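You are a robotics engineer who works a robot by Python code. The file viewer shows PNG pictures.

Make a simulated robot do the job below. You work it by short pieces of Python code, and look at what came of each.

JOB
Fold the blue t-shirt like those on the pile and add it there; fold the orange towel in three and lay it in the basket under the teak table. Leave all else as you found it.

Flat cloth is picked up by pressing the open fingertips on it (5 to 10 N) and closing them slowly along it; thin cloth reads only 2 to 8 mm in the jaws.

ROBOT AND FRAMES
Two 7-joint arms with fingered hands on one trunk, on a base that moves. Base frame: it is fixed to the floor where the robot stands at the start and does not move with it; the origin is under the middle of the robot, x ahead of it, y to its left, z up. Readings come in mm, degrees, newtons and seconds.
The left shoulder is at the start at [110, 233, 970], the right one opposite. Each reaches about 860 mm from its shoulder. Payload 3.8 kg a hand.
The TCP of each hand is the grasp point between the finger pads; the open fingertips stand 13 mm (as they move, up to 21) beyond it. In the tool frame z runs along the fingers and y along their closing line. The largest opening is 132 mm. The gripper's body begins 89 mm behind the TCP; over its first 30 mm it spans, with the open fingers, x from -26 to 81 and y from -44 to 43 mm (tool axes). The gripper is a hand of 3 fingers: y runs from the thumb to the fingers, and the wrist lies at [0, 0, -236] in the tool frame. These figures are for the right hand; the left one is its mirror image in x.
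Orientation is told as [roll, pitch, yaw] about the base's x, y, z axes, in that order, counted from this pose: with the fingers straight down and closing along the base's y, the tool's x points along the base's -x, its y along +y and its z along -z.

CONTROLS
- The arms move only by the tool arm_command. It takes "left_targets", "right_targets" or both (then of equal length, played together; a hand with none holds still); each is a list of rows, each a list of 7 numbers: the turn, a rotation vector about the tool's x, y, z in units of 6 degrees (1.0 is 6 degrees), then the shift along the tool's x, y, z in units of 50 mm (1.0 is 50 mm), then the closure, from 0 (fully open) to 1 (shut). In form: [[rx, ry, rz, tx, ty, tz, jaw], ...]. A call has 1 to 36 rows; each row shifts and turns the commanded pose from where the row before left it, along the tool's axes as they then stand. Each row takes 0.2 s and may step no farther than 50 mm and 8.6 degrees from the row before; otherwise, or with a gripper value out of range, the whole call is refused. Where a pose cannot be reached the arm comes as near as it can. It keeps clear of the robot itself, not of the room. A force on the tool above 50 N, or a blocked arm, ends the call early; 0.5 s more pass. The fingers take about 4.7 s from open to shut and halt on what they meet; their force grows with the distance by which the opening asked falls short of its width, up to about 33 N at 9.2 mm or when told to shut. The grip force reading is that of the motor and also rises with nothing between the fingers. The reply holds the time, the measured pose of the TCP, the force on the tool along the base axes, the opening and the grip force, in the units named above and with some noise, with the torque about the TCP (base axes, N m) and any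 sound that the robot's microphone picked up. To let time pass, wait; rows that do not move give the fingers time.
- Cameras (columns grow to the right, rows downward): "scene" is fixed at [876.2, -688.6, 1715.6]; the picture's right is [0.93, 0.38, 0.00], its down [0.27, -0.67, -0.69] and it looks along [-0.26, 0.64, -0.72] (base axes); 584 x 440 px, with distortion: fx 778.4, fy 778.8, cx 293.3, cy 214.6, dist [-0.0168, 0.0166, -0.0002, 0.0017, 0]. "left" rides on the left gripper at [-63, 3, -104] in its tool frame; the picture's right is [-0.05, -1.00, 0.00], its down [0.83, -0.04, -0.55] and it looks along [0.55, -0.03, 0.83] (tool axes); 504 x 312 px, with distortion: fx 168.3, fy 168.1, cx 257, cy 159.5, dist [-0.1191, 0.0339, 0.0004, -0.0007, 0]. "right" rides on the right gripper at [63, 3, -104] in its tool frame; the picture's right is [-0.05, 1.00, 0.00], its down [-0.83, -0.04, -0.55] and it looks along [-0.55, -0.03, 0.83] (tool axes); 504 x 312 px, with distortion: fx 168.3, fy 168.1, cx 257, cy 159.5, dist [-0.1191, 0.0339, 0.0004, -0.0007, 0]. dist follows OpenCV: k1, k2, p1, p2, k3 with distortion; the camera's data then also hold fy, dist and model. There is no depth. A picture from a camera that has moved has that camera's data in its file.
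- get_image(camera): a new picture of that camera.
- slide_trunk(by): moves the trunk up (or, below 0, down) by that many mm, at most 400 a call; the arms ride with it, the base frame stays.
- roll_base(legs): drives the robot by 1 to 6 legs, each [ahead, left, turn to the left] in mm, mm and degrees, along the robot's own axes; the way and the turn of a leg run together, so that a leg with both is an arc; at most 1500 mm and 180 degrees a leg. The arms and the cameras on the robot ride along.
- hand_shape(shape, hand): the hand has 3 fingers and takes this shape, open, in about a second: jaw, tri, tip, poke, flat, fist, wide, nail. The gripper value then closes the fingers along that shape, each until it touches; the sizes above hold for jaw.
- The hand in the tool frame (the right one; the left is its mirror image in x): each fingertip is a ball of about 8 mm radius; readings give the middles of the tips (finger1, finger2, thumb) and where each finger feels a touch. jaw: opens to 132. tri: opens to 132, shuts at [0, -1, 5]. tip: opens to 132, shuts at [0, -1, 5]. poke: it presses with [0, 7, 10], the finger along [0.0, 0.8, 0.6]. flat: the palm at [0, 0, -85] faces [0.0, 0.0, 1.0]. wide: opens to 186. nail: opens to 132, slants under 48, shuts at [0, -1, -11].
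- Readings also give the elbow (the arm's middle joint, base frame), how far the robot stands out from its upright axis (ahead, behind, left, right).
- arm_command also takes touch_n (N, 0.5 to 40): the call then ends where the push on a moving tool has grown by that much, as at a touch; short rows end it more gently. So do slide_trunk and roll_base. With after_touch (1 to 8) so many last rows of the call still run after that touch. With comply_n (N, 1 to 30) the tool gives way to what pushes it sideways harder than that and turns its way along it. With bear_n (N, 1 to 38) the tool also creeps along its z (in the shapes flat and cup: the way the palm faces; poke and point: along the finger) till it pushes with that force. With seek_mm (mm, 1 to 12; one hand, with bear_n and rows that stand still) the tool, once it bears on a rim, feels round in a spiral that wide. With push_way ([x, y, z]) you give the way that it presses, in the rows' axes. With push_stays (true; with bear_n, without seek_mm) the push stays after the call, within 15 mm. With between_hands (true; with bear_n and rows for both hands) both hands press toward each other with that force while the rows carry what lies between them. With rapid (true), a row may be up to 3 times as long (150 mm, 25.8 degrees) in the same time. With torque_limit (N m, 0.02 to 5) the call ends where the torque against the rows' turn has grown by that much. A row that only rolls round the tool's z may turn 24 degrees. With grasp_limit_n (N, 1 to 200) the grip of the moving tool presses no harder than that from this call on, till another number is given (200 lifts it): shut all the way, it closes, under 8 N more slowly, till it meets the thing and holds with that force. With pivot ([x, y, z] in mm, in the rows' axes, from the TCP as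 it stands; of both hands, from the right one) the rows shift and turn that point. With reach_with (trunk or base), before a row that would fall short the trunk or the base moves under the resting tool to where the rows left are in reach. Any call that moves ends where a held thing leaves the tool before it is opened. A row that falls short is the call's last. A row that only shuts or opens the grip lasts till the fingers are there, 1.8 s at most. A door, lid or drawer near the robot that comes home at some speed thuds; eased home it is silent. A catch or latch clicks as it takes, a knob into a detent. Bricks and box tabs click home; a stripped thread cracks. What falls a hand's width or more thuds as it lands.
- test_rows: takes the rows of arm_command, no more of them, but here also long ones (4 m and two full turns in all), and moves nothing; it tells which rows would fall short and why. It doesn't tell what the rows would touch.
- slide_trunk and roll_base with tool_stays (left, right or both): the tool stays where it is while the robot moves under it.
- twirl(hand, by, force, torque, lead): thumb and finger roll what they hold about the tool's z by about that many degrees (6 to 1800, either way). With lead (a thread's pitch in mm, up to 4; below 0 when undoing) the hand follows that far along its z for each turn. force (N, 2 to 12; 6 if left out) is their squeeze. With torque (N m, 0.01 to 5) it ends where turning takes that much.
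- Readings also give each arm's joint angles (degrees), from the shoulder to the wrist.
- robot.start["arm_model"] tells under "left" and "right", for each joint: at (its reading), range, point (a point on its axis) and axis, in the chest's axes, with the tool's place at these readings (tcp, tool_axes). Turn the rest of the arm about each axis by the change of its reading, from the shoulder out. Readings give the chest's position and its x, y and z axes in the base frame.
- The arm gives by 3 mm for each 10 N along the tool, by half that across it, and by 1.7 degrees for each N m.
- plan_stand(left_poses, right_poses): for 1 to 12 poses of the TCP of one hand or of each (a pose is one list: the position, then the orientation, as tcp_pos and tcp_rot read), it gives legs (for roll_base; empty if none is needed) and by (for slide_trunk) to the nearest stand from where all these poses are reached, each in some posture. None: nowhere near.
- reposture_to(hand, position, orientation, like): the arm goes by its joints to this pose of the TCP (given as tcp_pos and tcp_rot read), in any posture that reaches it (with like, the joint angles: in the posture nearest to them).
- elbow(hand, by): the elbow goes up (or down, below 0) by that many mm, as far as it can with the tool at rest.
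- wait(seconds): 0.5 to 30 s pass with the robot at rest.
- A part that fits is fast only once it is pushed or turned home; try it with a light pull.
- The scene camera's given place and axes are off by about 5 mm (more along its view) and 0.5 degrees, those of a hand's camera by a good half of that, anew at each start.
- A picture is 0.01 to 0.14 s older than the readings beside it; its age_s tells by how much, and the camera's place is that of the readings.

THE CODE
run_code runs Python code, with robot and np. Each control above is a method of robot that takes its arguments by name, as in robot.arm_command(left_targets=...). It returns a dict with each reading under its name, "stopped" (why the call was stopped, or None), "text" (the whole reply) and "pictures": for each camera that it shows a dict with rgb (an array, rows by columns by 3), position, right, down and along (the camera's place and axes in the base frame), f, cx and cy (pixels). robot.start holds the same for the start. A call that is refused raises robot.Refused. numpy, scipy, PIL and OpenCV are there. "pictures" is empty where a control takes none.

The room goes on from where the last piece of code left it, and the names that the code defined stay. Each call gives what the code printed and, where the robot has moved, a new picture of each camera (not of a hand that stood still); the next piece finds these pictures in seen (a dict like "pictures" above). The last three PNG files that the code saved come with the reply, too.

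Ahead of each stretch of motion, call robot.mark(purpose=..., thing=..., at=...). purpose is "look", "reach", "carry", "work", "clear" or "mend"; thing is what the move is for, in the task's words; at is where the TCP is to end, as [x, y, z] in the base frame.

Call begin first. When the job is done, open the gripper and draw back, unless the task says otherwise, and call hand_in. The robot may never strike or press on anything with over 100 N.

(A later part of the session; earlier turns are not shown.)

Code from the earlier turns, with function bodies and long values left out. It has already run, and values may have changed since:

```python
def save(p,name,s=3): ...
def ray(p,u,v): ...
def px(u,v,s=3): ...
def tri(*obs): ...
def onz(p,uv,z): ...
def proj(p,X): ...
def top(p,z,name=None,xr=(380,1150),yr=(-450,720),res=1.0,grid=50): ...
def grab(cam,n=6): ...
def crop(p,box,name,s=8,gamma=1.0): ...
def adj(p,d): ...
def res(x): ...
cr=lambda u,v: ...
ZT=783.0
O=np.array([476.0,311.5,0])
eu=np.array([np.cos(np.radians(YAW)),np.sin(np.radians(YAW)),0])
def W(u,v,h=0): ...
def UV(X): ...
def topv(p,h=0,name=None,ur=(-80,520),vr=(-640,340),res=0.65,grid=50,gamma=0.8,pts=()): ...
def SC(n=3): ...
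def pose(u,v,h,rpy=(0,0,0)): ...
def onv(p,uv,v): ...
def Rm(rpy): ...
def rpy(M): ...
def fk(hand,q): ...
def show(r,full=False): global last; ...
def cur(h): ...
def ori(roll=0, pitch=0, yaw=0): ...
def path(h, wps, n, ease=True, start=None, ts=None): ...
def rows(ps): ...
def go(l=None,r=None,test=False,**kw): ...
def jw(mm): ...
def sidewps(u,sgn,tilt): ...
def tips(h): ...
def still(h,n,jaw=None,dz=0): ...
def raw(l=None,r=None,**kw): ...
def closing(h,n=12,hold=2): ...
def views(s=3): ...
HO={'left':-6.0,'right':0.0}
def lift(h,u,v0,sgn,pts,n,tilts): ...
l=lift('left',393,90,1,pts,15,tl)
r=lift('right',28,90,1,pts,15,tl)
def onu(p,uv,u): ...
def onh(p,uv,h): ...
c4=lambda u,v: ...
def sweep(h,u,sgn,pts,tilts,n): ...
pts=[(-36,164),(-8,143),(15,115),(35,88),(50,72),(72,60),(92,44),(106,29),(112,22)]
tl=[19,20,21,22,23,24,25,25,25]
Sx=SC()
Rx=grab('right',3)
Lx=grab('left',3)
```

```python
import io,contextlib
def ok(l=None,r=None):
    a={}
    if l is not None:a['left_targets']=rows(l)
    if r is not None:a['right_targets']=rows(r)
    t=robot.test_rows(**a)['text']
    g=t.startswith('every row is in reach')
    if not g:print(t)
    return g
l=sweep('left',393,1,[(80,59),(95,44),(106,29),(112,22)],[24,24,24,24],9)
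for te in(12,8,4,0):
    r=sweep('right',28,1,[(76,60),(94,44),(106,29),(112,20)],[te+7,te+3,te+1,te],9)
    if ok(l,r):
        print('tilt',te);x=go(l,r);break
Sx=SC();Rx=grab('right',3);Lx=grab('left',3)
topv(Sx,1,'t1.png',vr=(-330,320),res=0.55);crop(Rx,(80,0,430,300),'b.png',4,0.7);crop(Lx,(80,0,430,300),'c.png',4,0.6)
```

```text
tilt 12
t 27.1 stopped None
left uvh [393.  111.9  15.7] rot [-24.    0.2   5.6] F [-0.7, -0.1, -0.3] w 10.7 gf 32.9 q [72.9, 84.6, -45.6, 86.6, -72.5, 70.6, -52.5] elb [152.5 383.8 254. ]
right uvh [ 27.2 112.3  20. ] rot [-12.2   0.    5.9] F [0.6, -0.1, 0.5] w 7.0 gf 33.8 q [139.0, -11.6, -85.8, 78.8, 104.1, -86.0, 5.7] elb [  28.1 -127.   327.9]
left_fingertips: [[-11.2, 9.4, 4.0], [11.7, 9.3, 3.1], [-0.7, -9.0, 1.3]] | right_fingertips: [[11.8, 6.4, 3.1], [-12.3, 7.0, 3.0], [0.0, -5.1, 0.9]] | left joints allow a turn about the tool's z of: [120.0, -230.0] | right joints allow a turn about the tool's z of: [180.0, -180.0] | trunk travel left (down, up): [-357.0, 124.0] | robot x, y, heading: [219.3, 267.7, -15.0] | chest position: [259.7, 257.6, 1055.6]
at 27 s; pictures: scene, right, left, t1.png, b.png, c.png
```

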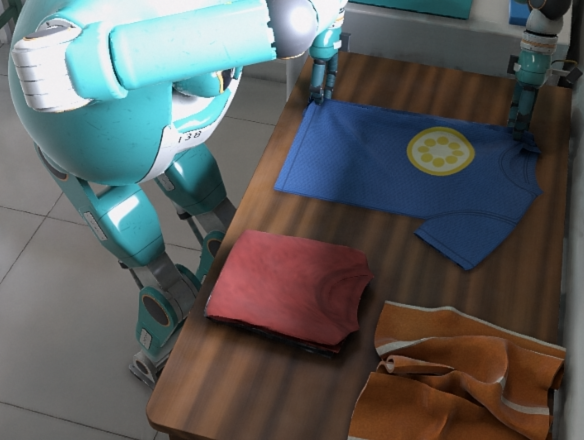

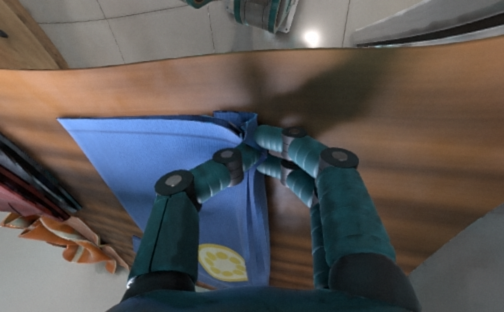

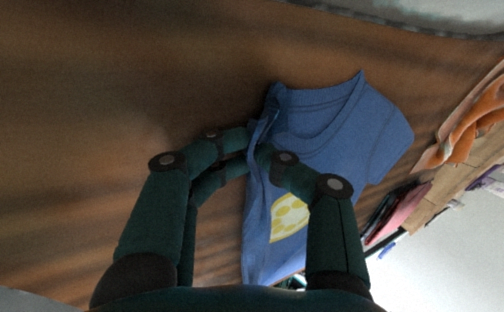

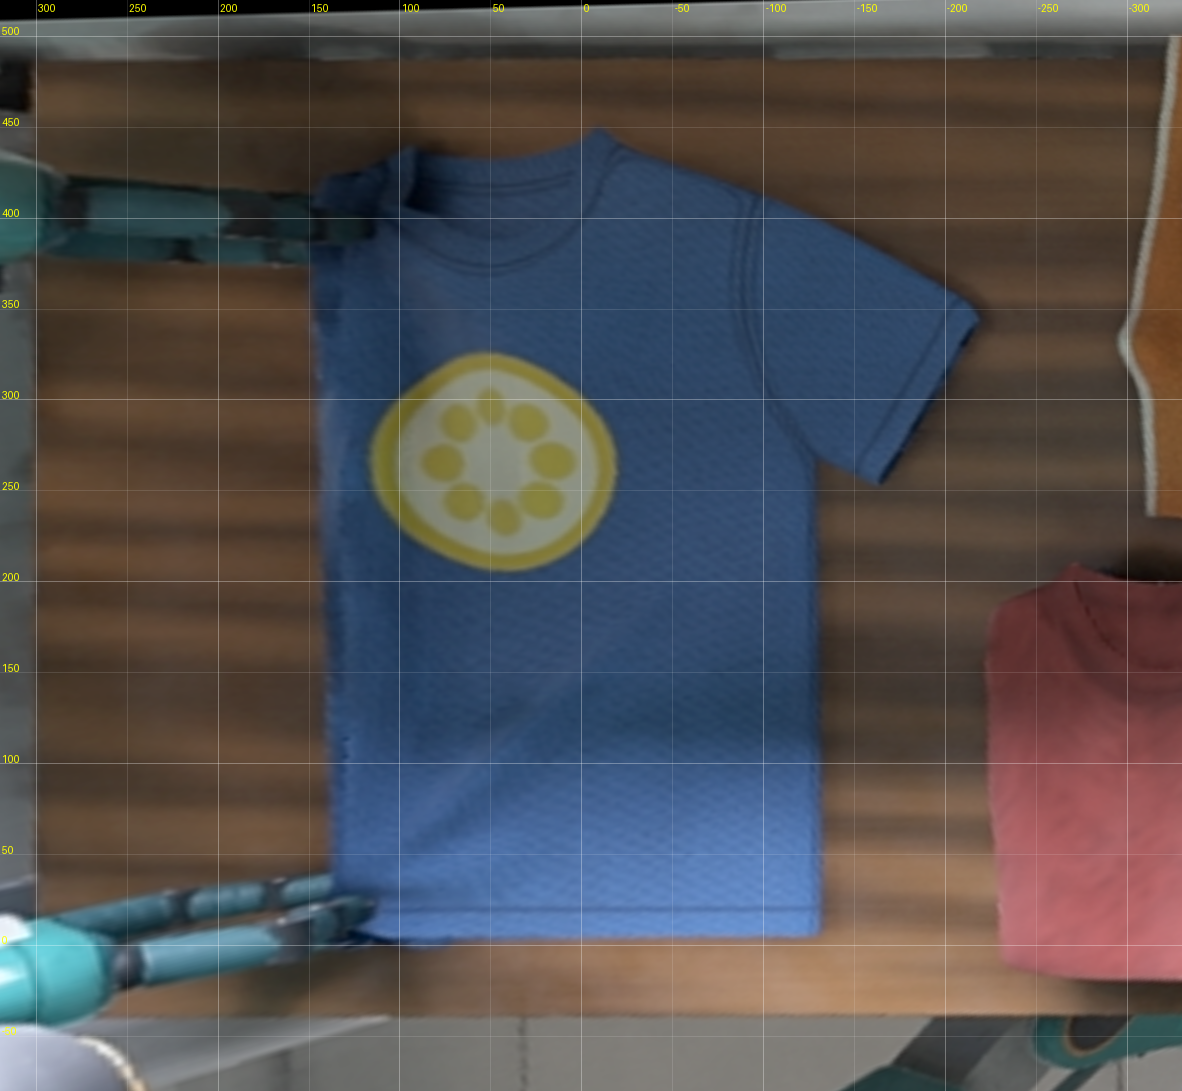

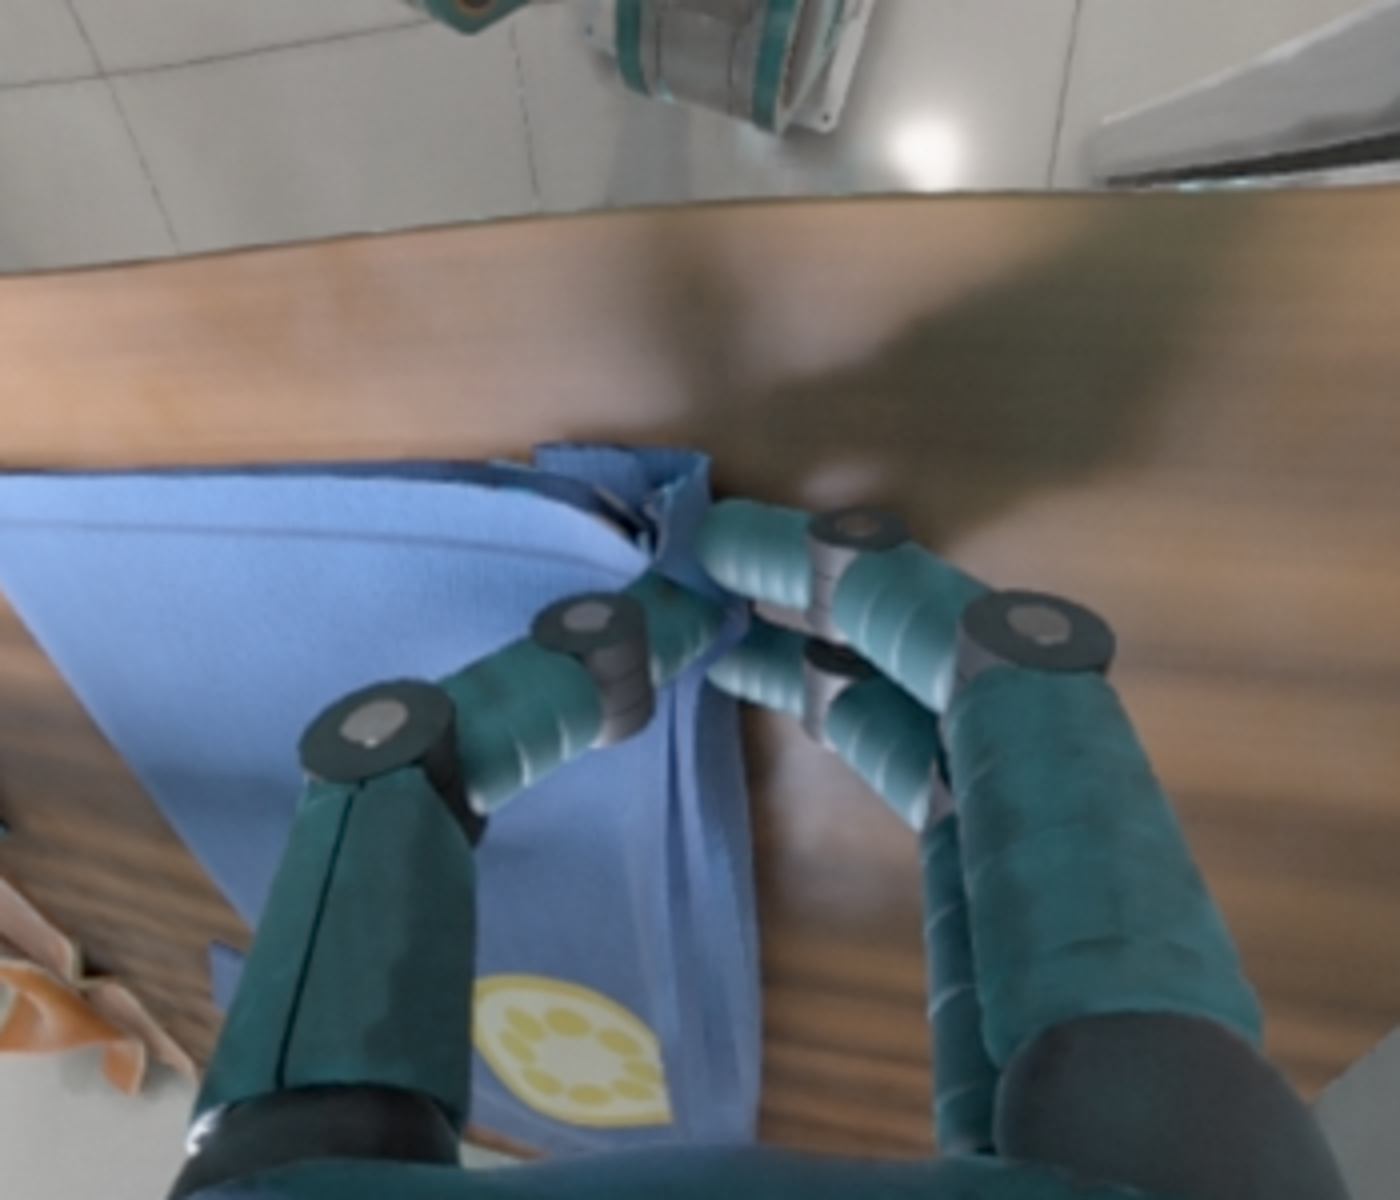

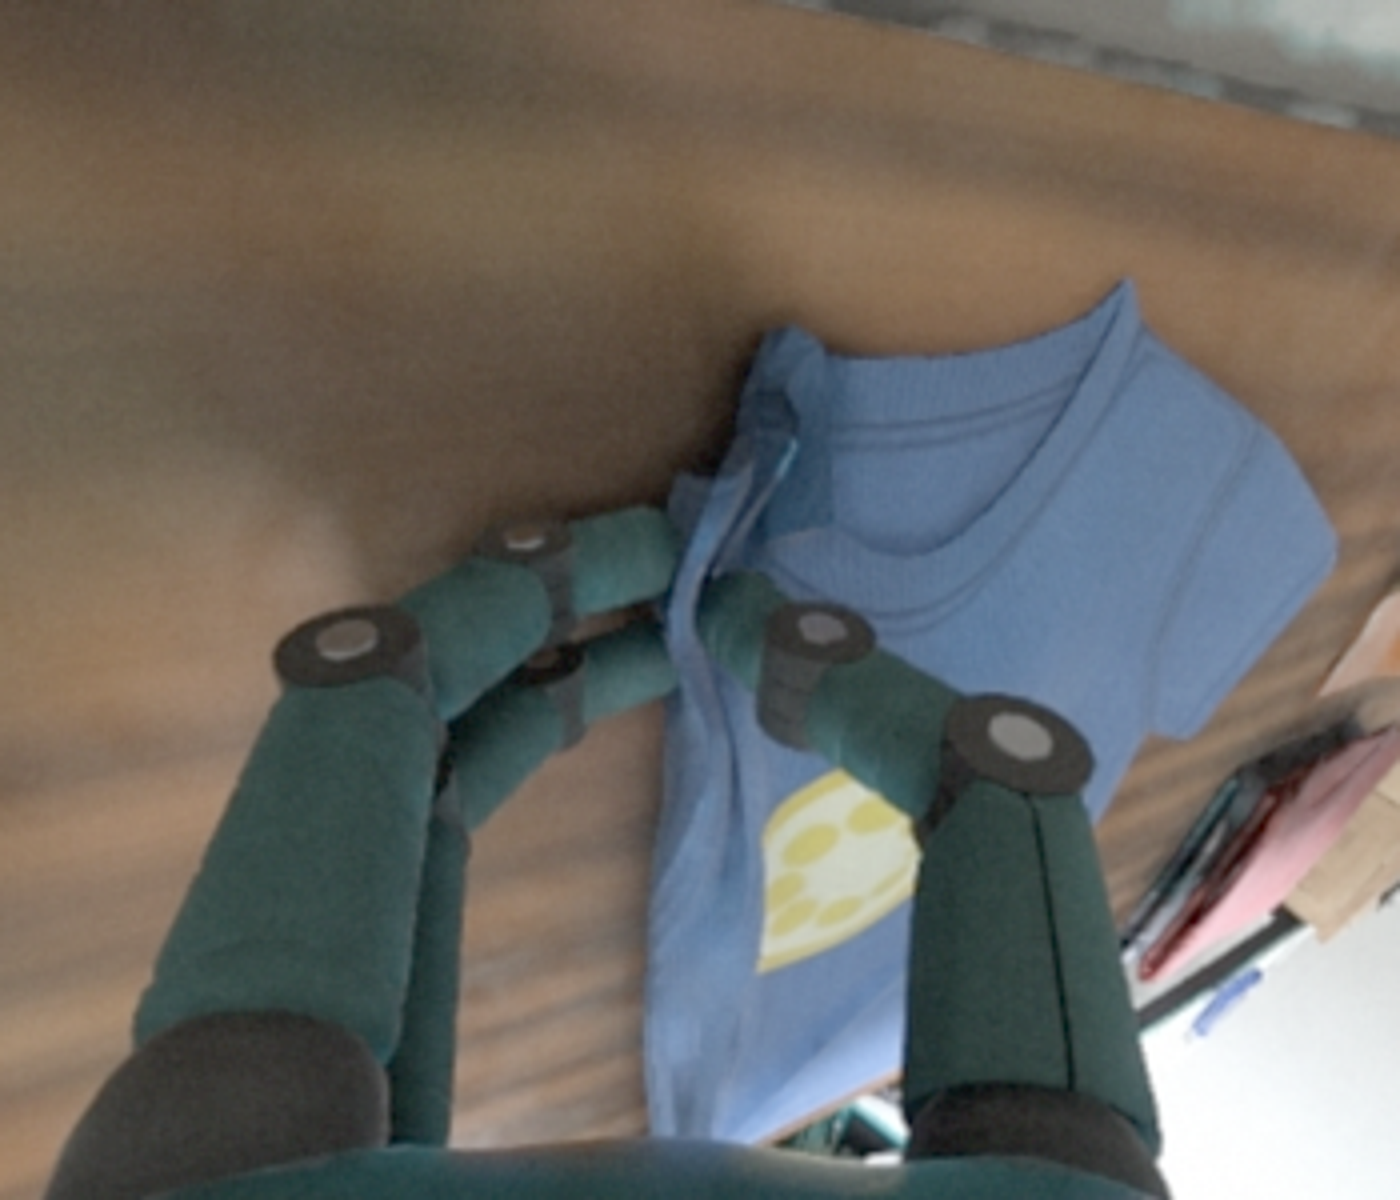

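```python
robot.mark(purpose='clear',thing='blue t-shirt',at=list(W(393,130,60)))
j=jw(55)
l=path('left',[(W(393,120,21),ori(roll=-22),jw(25)),(W(393,134,28),ori(roll=-16),j),(W(393,134,62),ori(roll=-8),j)],14,ease=False,ts=[0,6,11,14])
r=path('right',[(W(27,120,23),ori(roll=-9),jw(25)),(W(27,132,30),ori(roll=-4),j),(W(27,130,66),ori(),j)],14,ease=False,ts=[0,6,11,14])
if ok(l,r):x=go(l,r)
def look(vr=(-330,320),h=1,res=0.55,ur=(-80,520)):
    global Sx,Rx,Lx
    Sx=SC();Rx=grab('right',3);Lx=grab('left',3)
    topv(Sx,h,'t1.png',vr=vr,res=res,ur=ur);crop(Rx,(0,0,504,300),'b.png',3,0.7);crop(Lx,(0,0,504,300),'c.png',3,0.6)
look()
```

```text
t 30.4 stopped None
left uvh [392.4 134.4  62. ] rot [-8.1 -0.4  6.1] F [0.0, 0.1, 0.2] w 54.6 gf 0.1 q [85.9, 84.3, -51.1, 88.6, -83.0, 86.3, -42.8] elb [166.6 365.1 282.2]
right uvh [ 27.9 129.8  65.5] rot [-0.2  0.   6. ] F [-0.1, 0.3, -0.1] w 53.8 gf 0.1 q [138.7, -3.9, -79.5, 87.1, 102.5, -80.2, 7.8] elb [  40.2 -164.6  347. ]
left_fingertips: [[-11.9, 34.1, 5.0], [12.2, 34.5, 4.9], [0.7, -36.0, 3.7]] | right_fingertips: [[12.1, 34.8, 6.5], [-11.4, 33.8, 6.5], [0.3, -35.8, 4.3]] | left joints allow a turn about the tool's z of: [130.0, -210.0] | right joints allow a turn about the tool's z of: [180.0, -180.0] | trunk travel left (down, up): [-357.0, 124.0] | robot x, y, heading: [219.3, 267.7, -15.0] | chest position: [259.4, 257.9, 1056.7]
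at 30 s; pictures: scene, right, left, t1.png, b.png, c.png
```

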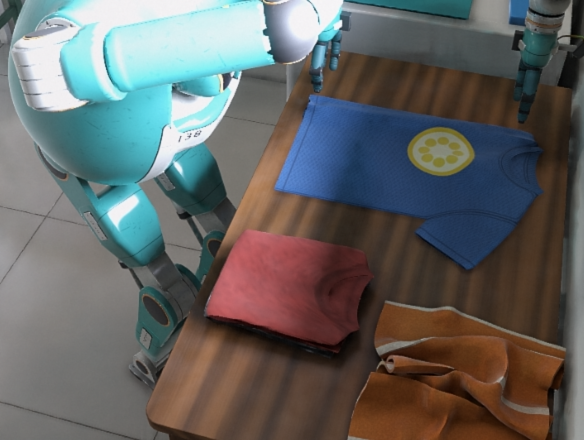

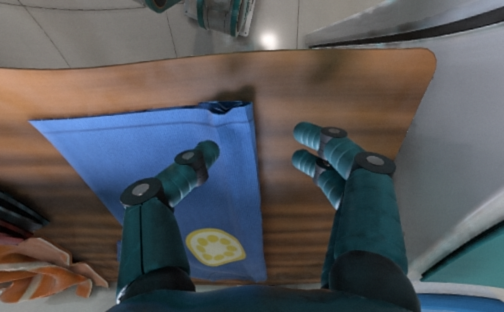

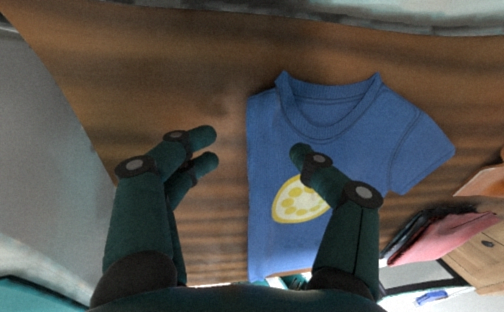

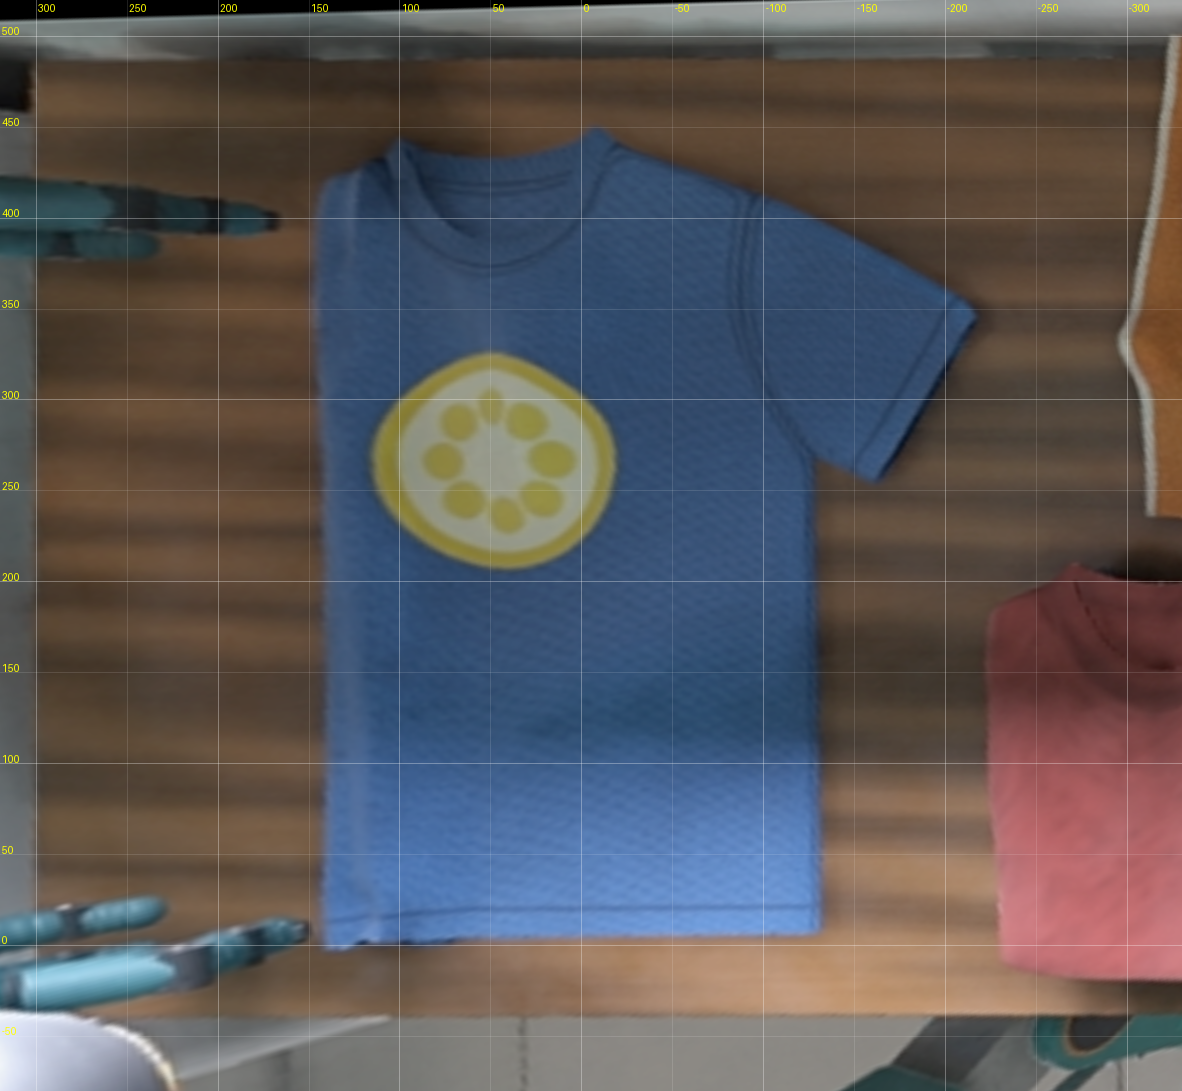

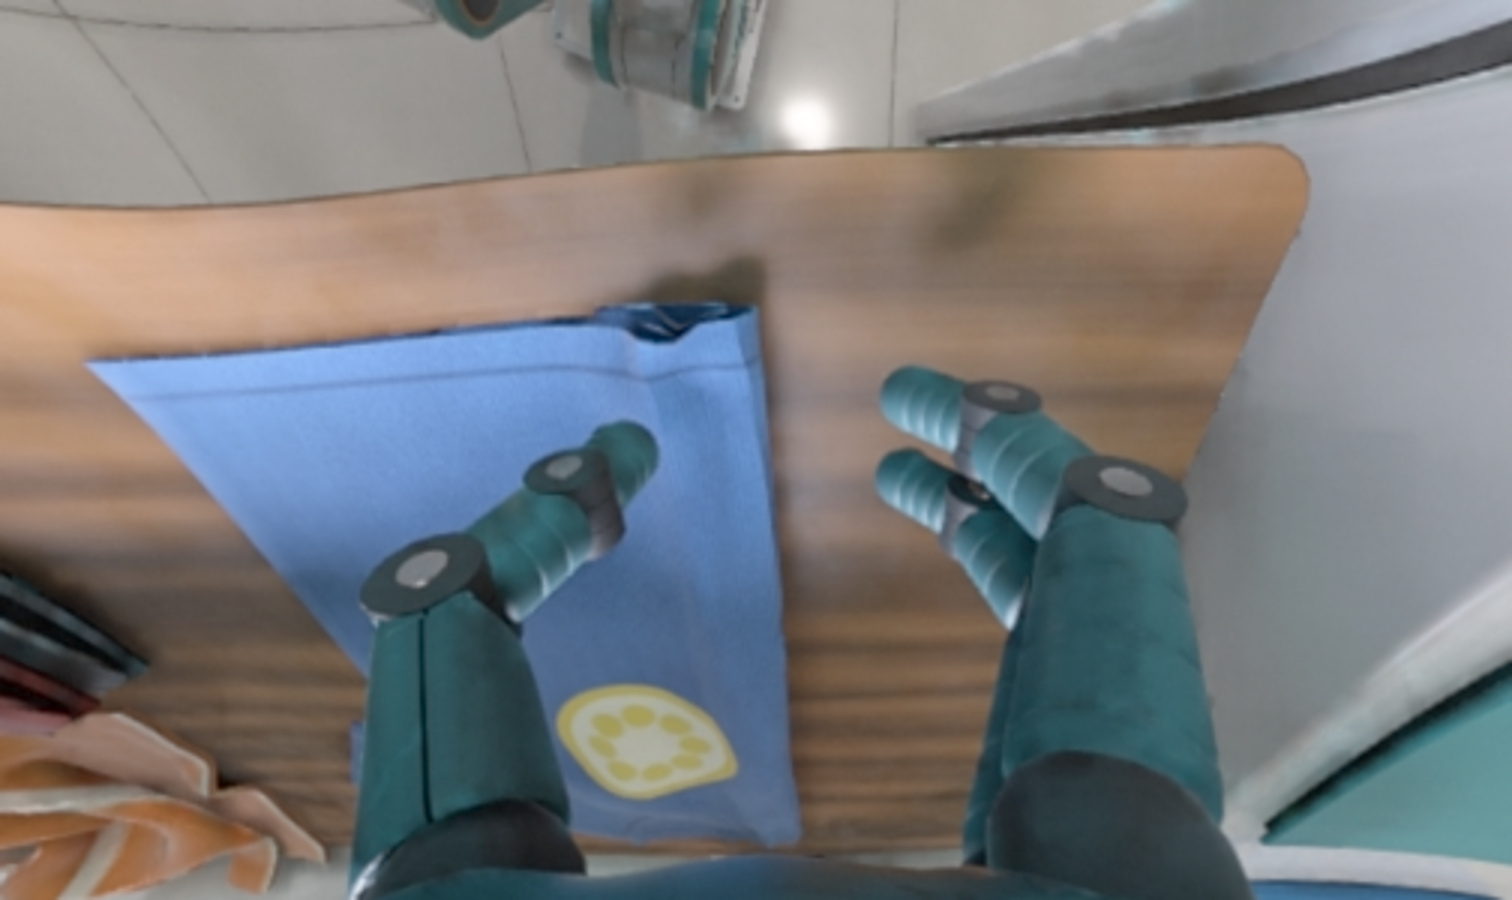

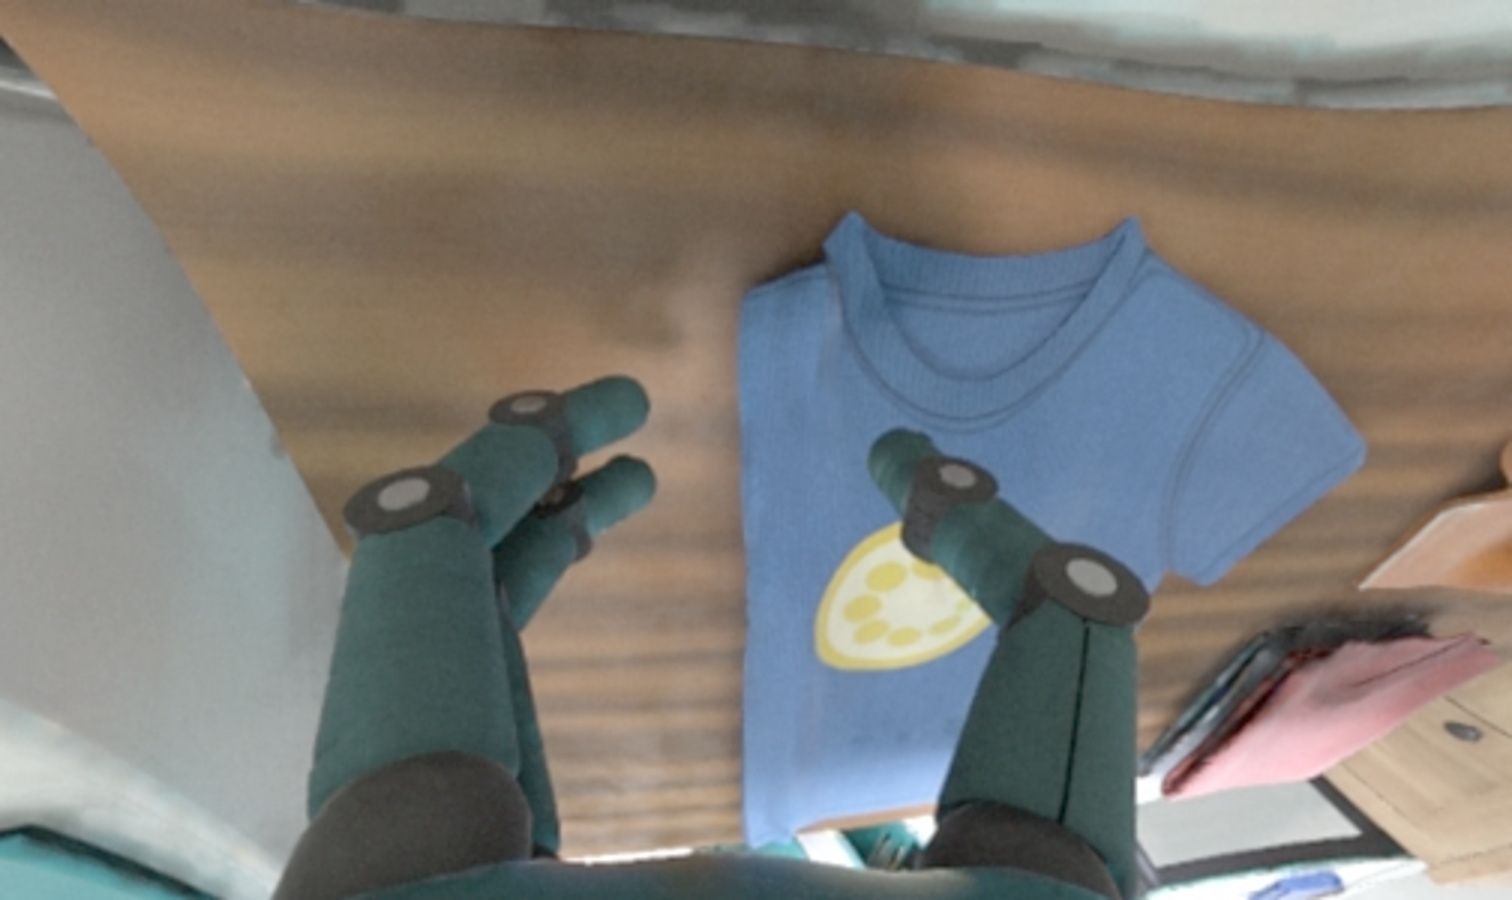

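```python
robot.mark(purpose='reach',thing='blue t-shirt',at=list(W(391,-48,10)))
j=jw(55)
l=path('left',[(W(392,20,62),ori(),j),(W(391,-47,22),ori(),j)],10)
r=path('right',[(W(29,20,66),ori(),j),(W(30,-50,26),ori(),j)],10)
if ok(l,r):
    x=go(l,r)
    x=raw(still('left',2,dz=9)+still('left',4),still('right',2,dz=8)+still('right',4),bear_n=7)
look()
topv(Lx,-3,'b.png',ur=(250,480),vr=(-200,180),res=0.35,pts=tips('left'));topv(Rx,3,'c.png',ur=(-60,140),vr=(-200,180),res=0.35,pts=tips('right'))
```

```text
t 32.9 stopped None
left uvh [391.1 -47.5  21.7] rot [-0.1  0.3  5.9] F [0.3, -0.1, -0.3] w 54.6 gf 0.1 q [100.1, 53.7, -60.0, 73.7, -97.3, 94.2, -27.6] elb [229.3 202.9 240.2]
right uvh [ 29.1 -49.6  25.6] rot [ 0.4 -0.1  5.9] F [0.0, 0.4, 0.1] w 53.8 gf 0.1 q [129.2, 25.7, -87.7, 120.2, 94.0, -74.2, 9.9] elb [  48.2 -339.5  338.8]
left_fingertips: [[-11.9, 34.1, 5.0], [12.2, 34.5, 4.9], [0.7, -36.0, 3.7]] | right_fingertips: [[12.1, 34.8, 6.5], [-11.4, 33.8, 6.5], [0.3, -35.8, 4.3]] | left joints allow a turn about the tool's z of: [140.0, -200.0] | right joints allow a turn about the tool's z of: [160.0, -180.0] | trunk travel left (down, up): [-357.0, 124.0] | robot x, y, heading: [219.3, 267.7, -15.0] | chest position: [260.1, 257.8, 1053.9]
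t 34.6 stopped None
left uvh [390.8 -47.7   7.5] rot [0.1 0.  5.9] F [0.1, 1.0, 7.7] w 55.4 gf 0.0 q [99.0, 53.1, -60.5, 73.6, -98.4, 92.8, -27.6] elb [228.1 202.  233.9]
right uvh [ 29.4 -49.9  14.2] rot [ 0.6 -0.2  5.9] F [0.1, -0.9, 4.9] w 55.8 gf 0.0 q [128.1, 25.3, -88.8, 120.1, 92.2, -73.5, 10.1] elb [  50.3 -339.5  330.9]
left_mean force: [0.38, 0.93, 6.87] | left_fingertips: [[-11.3, 36.3, 4.2], [12.0, 36.0, 5.0], [0.7, -36.0, 3.7]] | right_mean force: [-0.02, -0.72, 7.28] | right_fingertips: [[12.1, 35.5, 4.5], [-12.0, 36.1, 4.6], [0.1, -36.0, 2.8]] | left joints allow a turn about the tool's z of: [140.0, -200.0] | right joints allow a turn about the tool's z of: [160.0, -180.0] | trunk travel left (down, up): [-357.0, 124.0] | robot x, y, heading: [219.3, 267.8, -15.0] | chest position: [259.3, 257.5, 1053.8]
at 35 s; pictures: scene, right, left, t1.png, b.png, c.png
```

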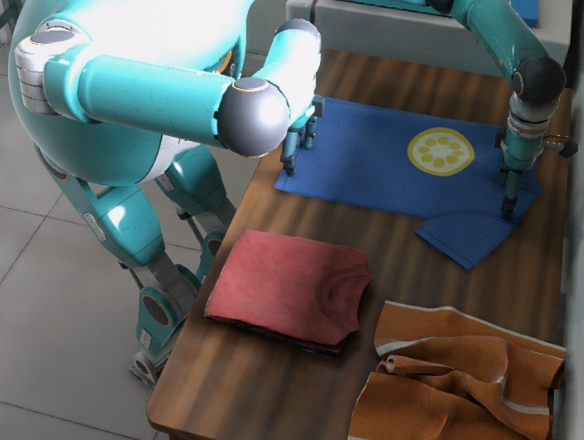

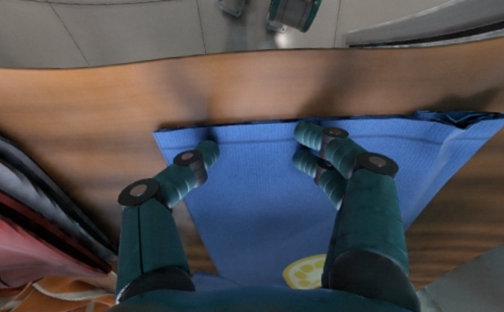

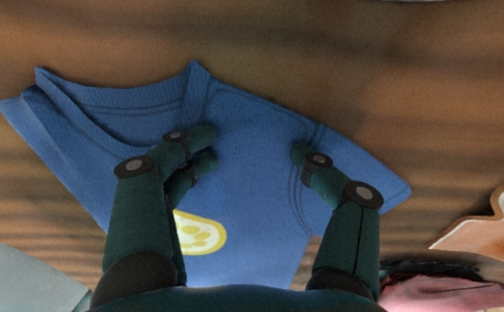

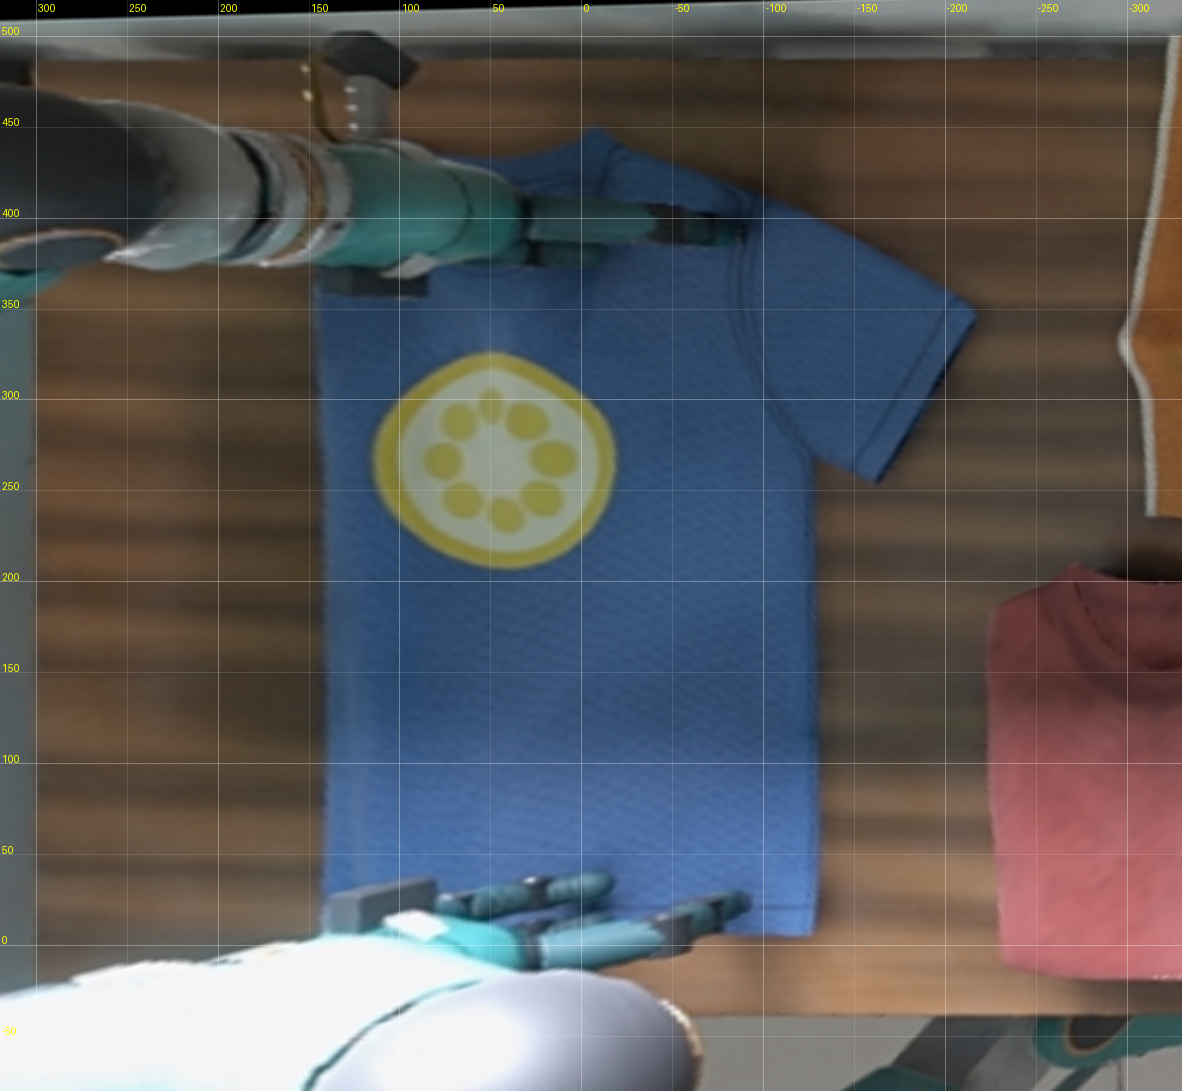

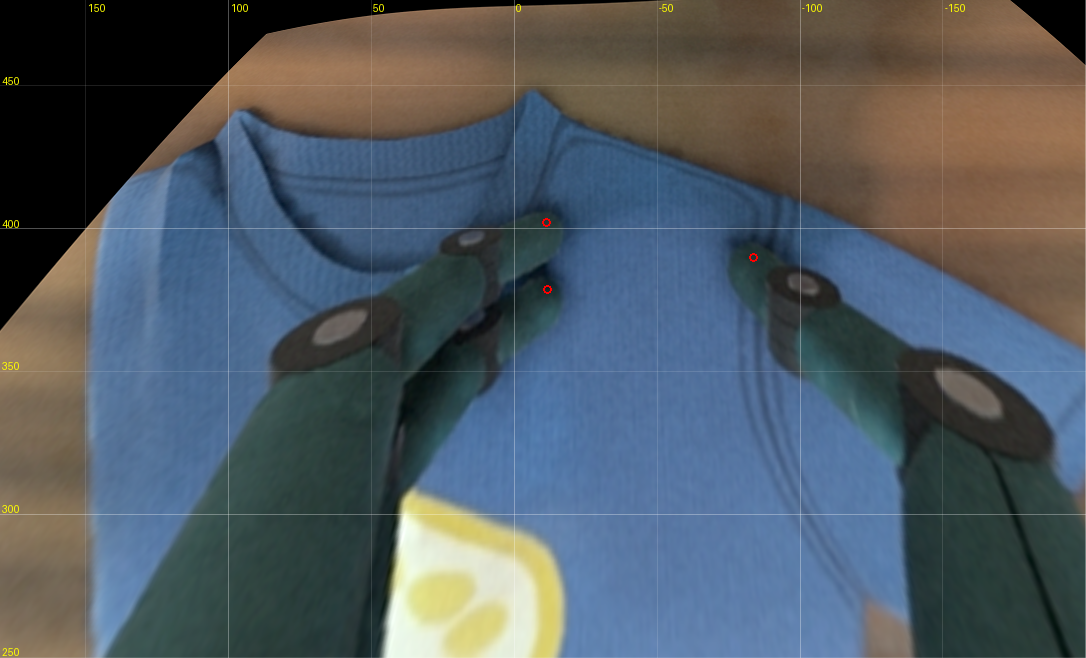

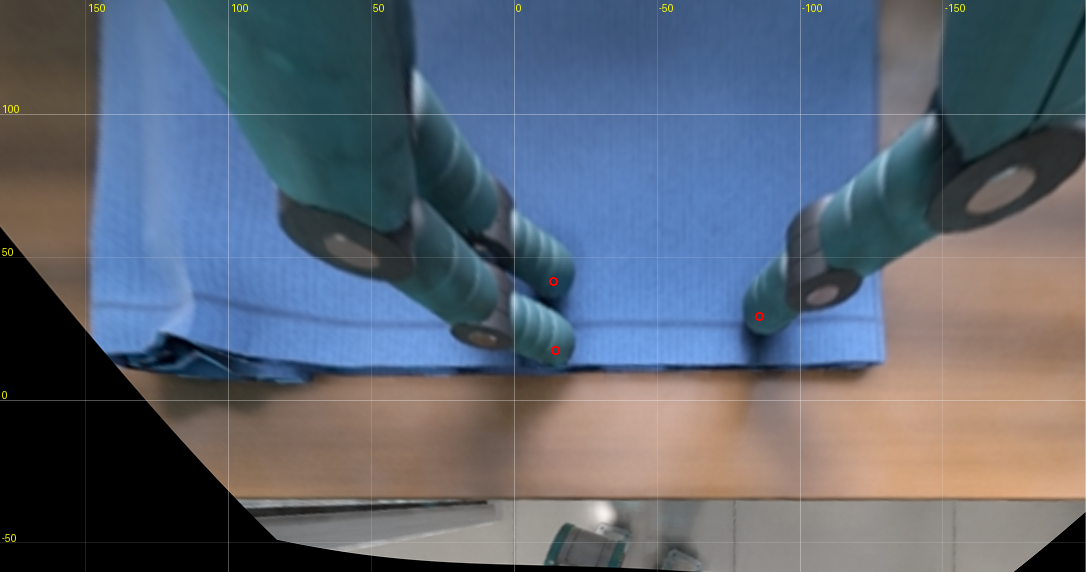

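```python
def closing_shift(h,dy,n=20,hold=3):
    rr=still(h,n,jaw=1.0)
    for q in rr:q[4]=dy/n/50
    return rr+[[0,0,0,0,0,0,1.0]]*hold
x=raw(closing_shift('left',25),closing_shift('right',26),bear_n=7)
look()
```

```text
t 39.5 stopped None
left uvh [391.1 -26.    5.2] rot [-0.4  0.   5.8] F [-0.5, -1.9, 6.6] w 9.0 gf 33.2 q [97.0, 56.7, -59.8, 76.8, -97.6, 91.9, -28.3] elb [225.4 224.3 233.1]
right uvh [ 29.4 -24.3  11.6] rot [ 0.3 -0.3  5.9] F [0.8, -1.2, 8.1] w 9.8 gf 32.9 q [128.4, 20.4, -88.2, 116.3, 92.4, -74.2, 11.4] elb [  56.1 -312.9  326. ]
left_mean force: [-0.48, -1.97, 7.28] | left_fingertips: [[-12.2, 7.0, 3.0], [12.2, 6.9, 3.3], [0.2, -5.9, 1.1]] | right_mean force: [0.81, -1.53, 6.95] | right_fingertips: [[11.8, 5.6, 2.2], [-11.5, 7.0, 1.8], [0.2, -7.2, -0.2]] | left joints allow a turn about the tool's z of: [140.0, -200.0] | right joints allow a turn about the tool's z of: [160.0, -180.0] | trunk travel left (down, up): [-357.0, 124.0] | robot x, y, heading: [219.3, 267.8, -15.0] | chest position: [259.4, 257.3, 1053.8]
at 40 s; pictures: scene, right, left, t1.png, b.png, c.png
```

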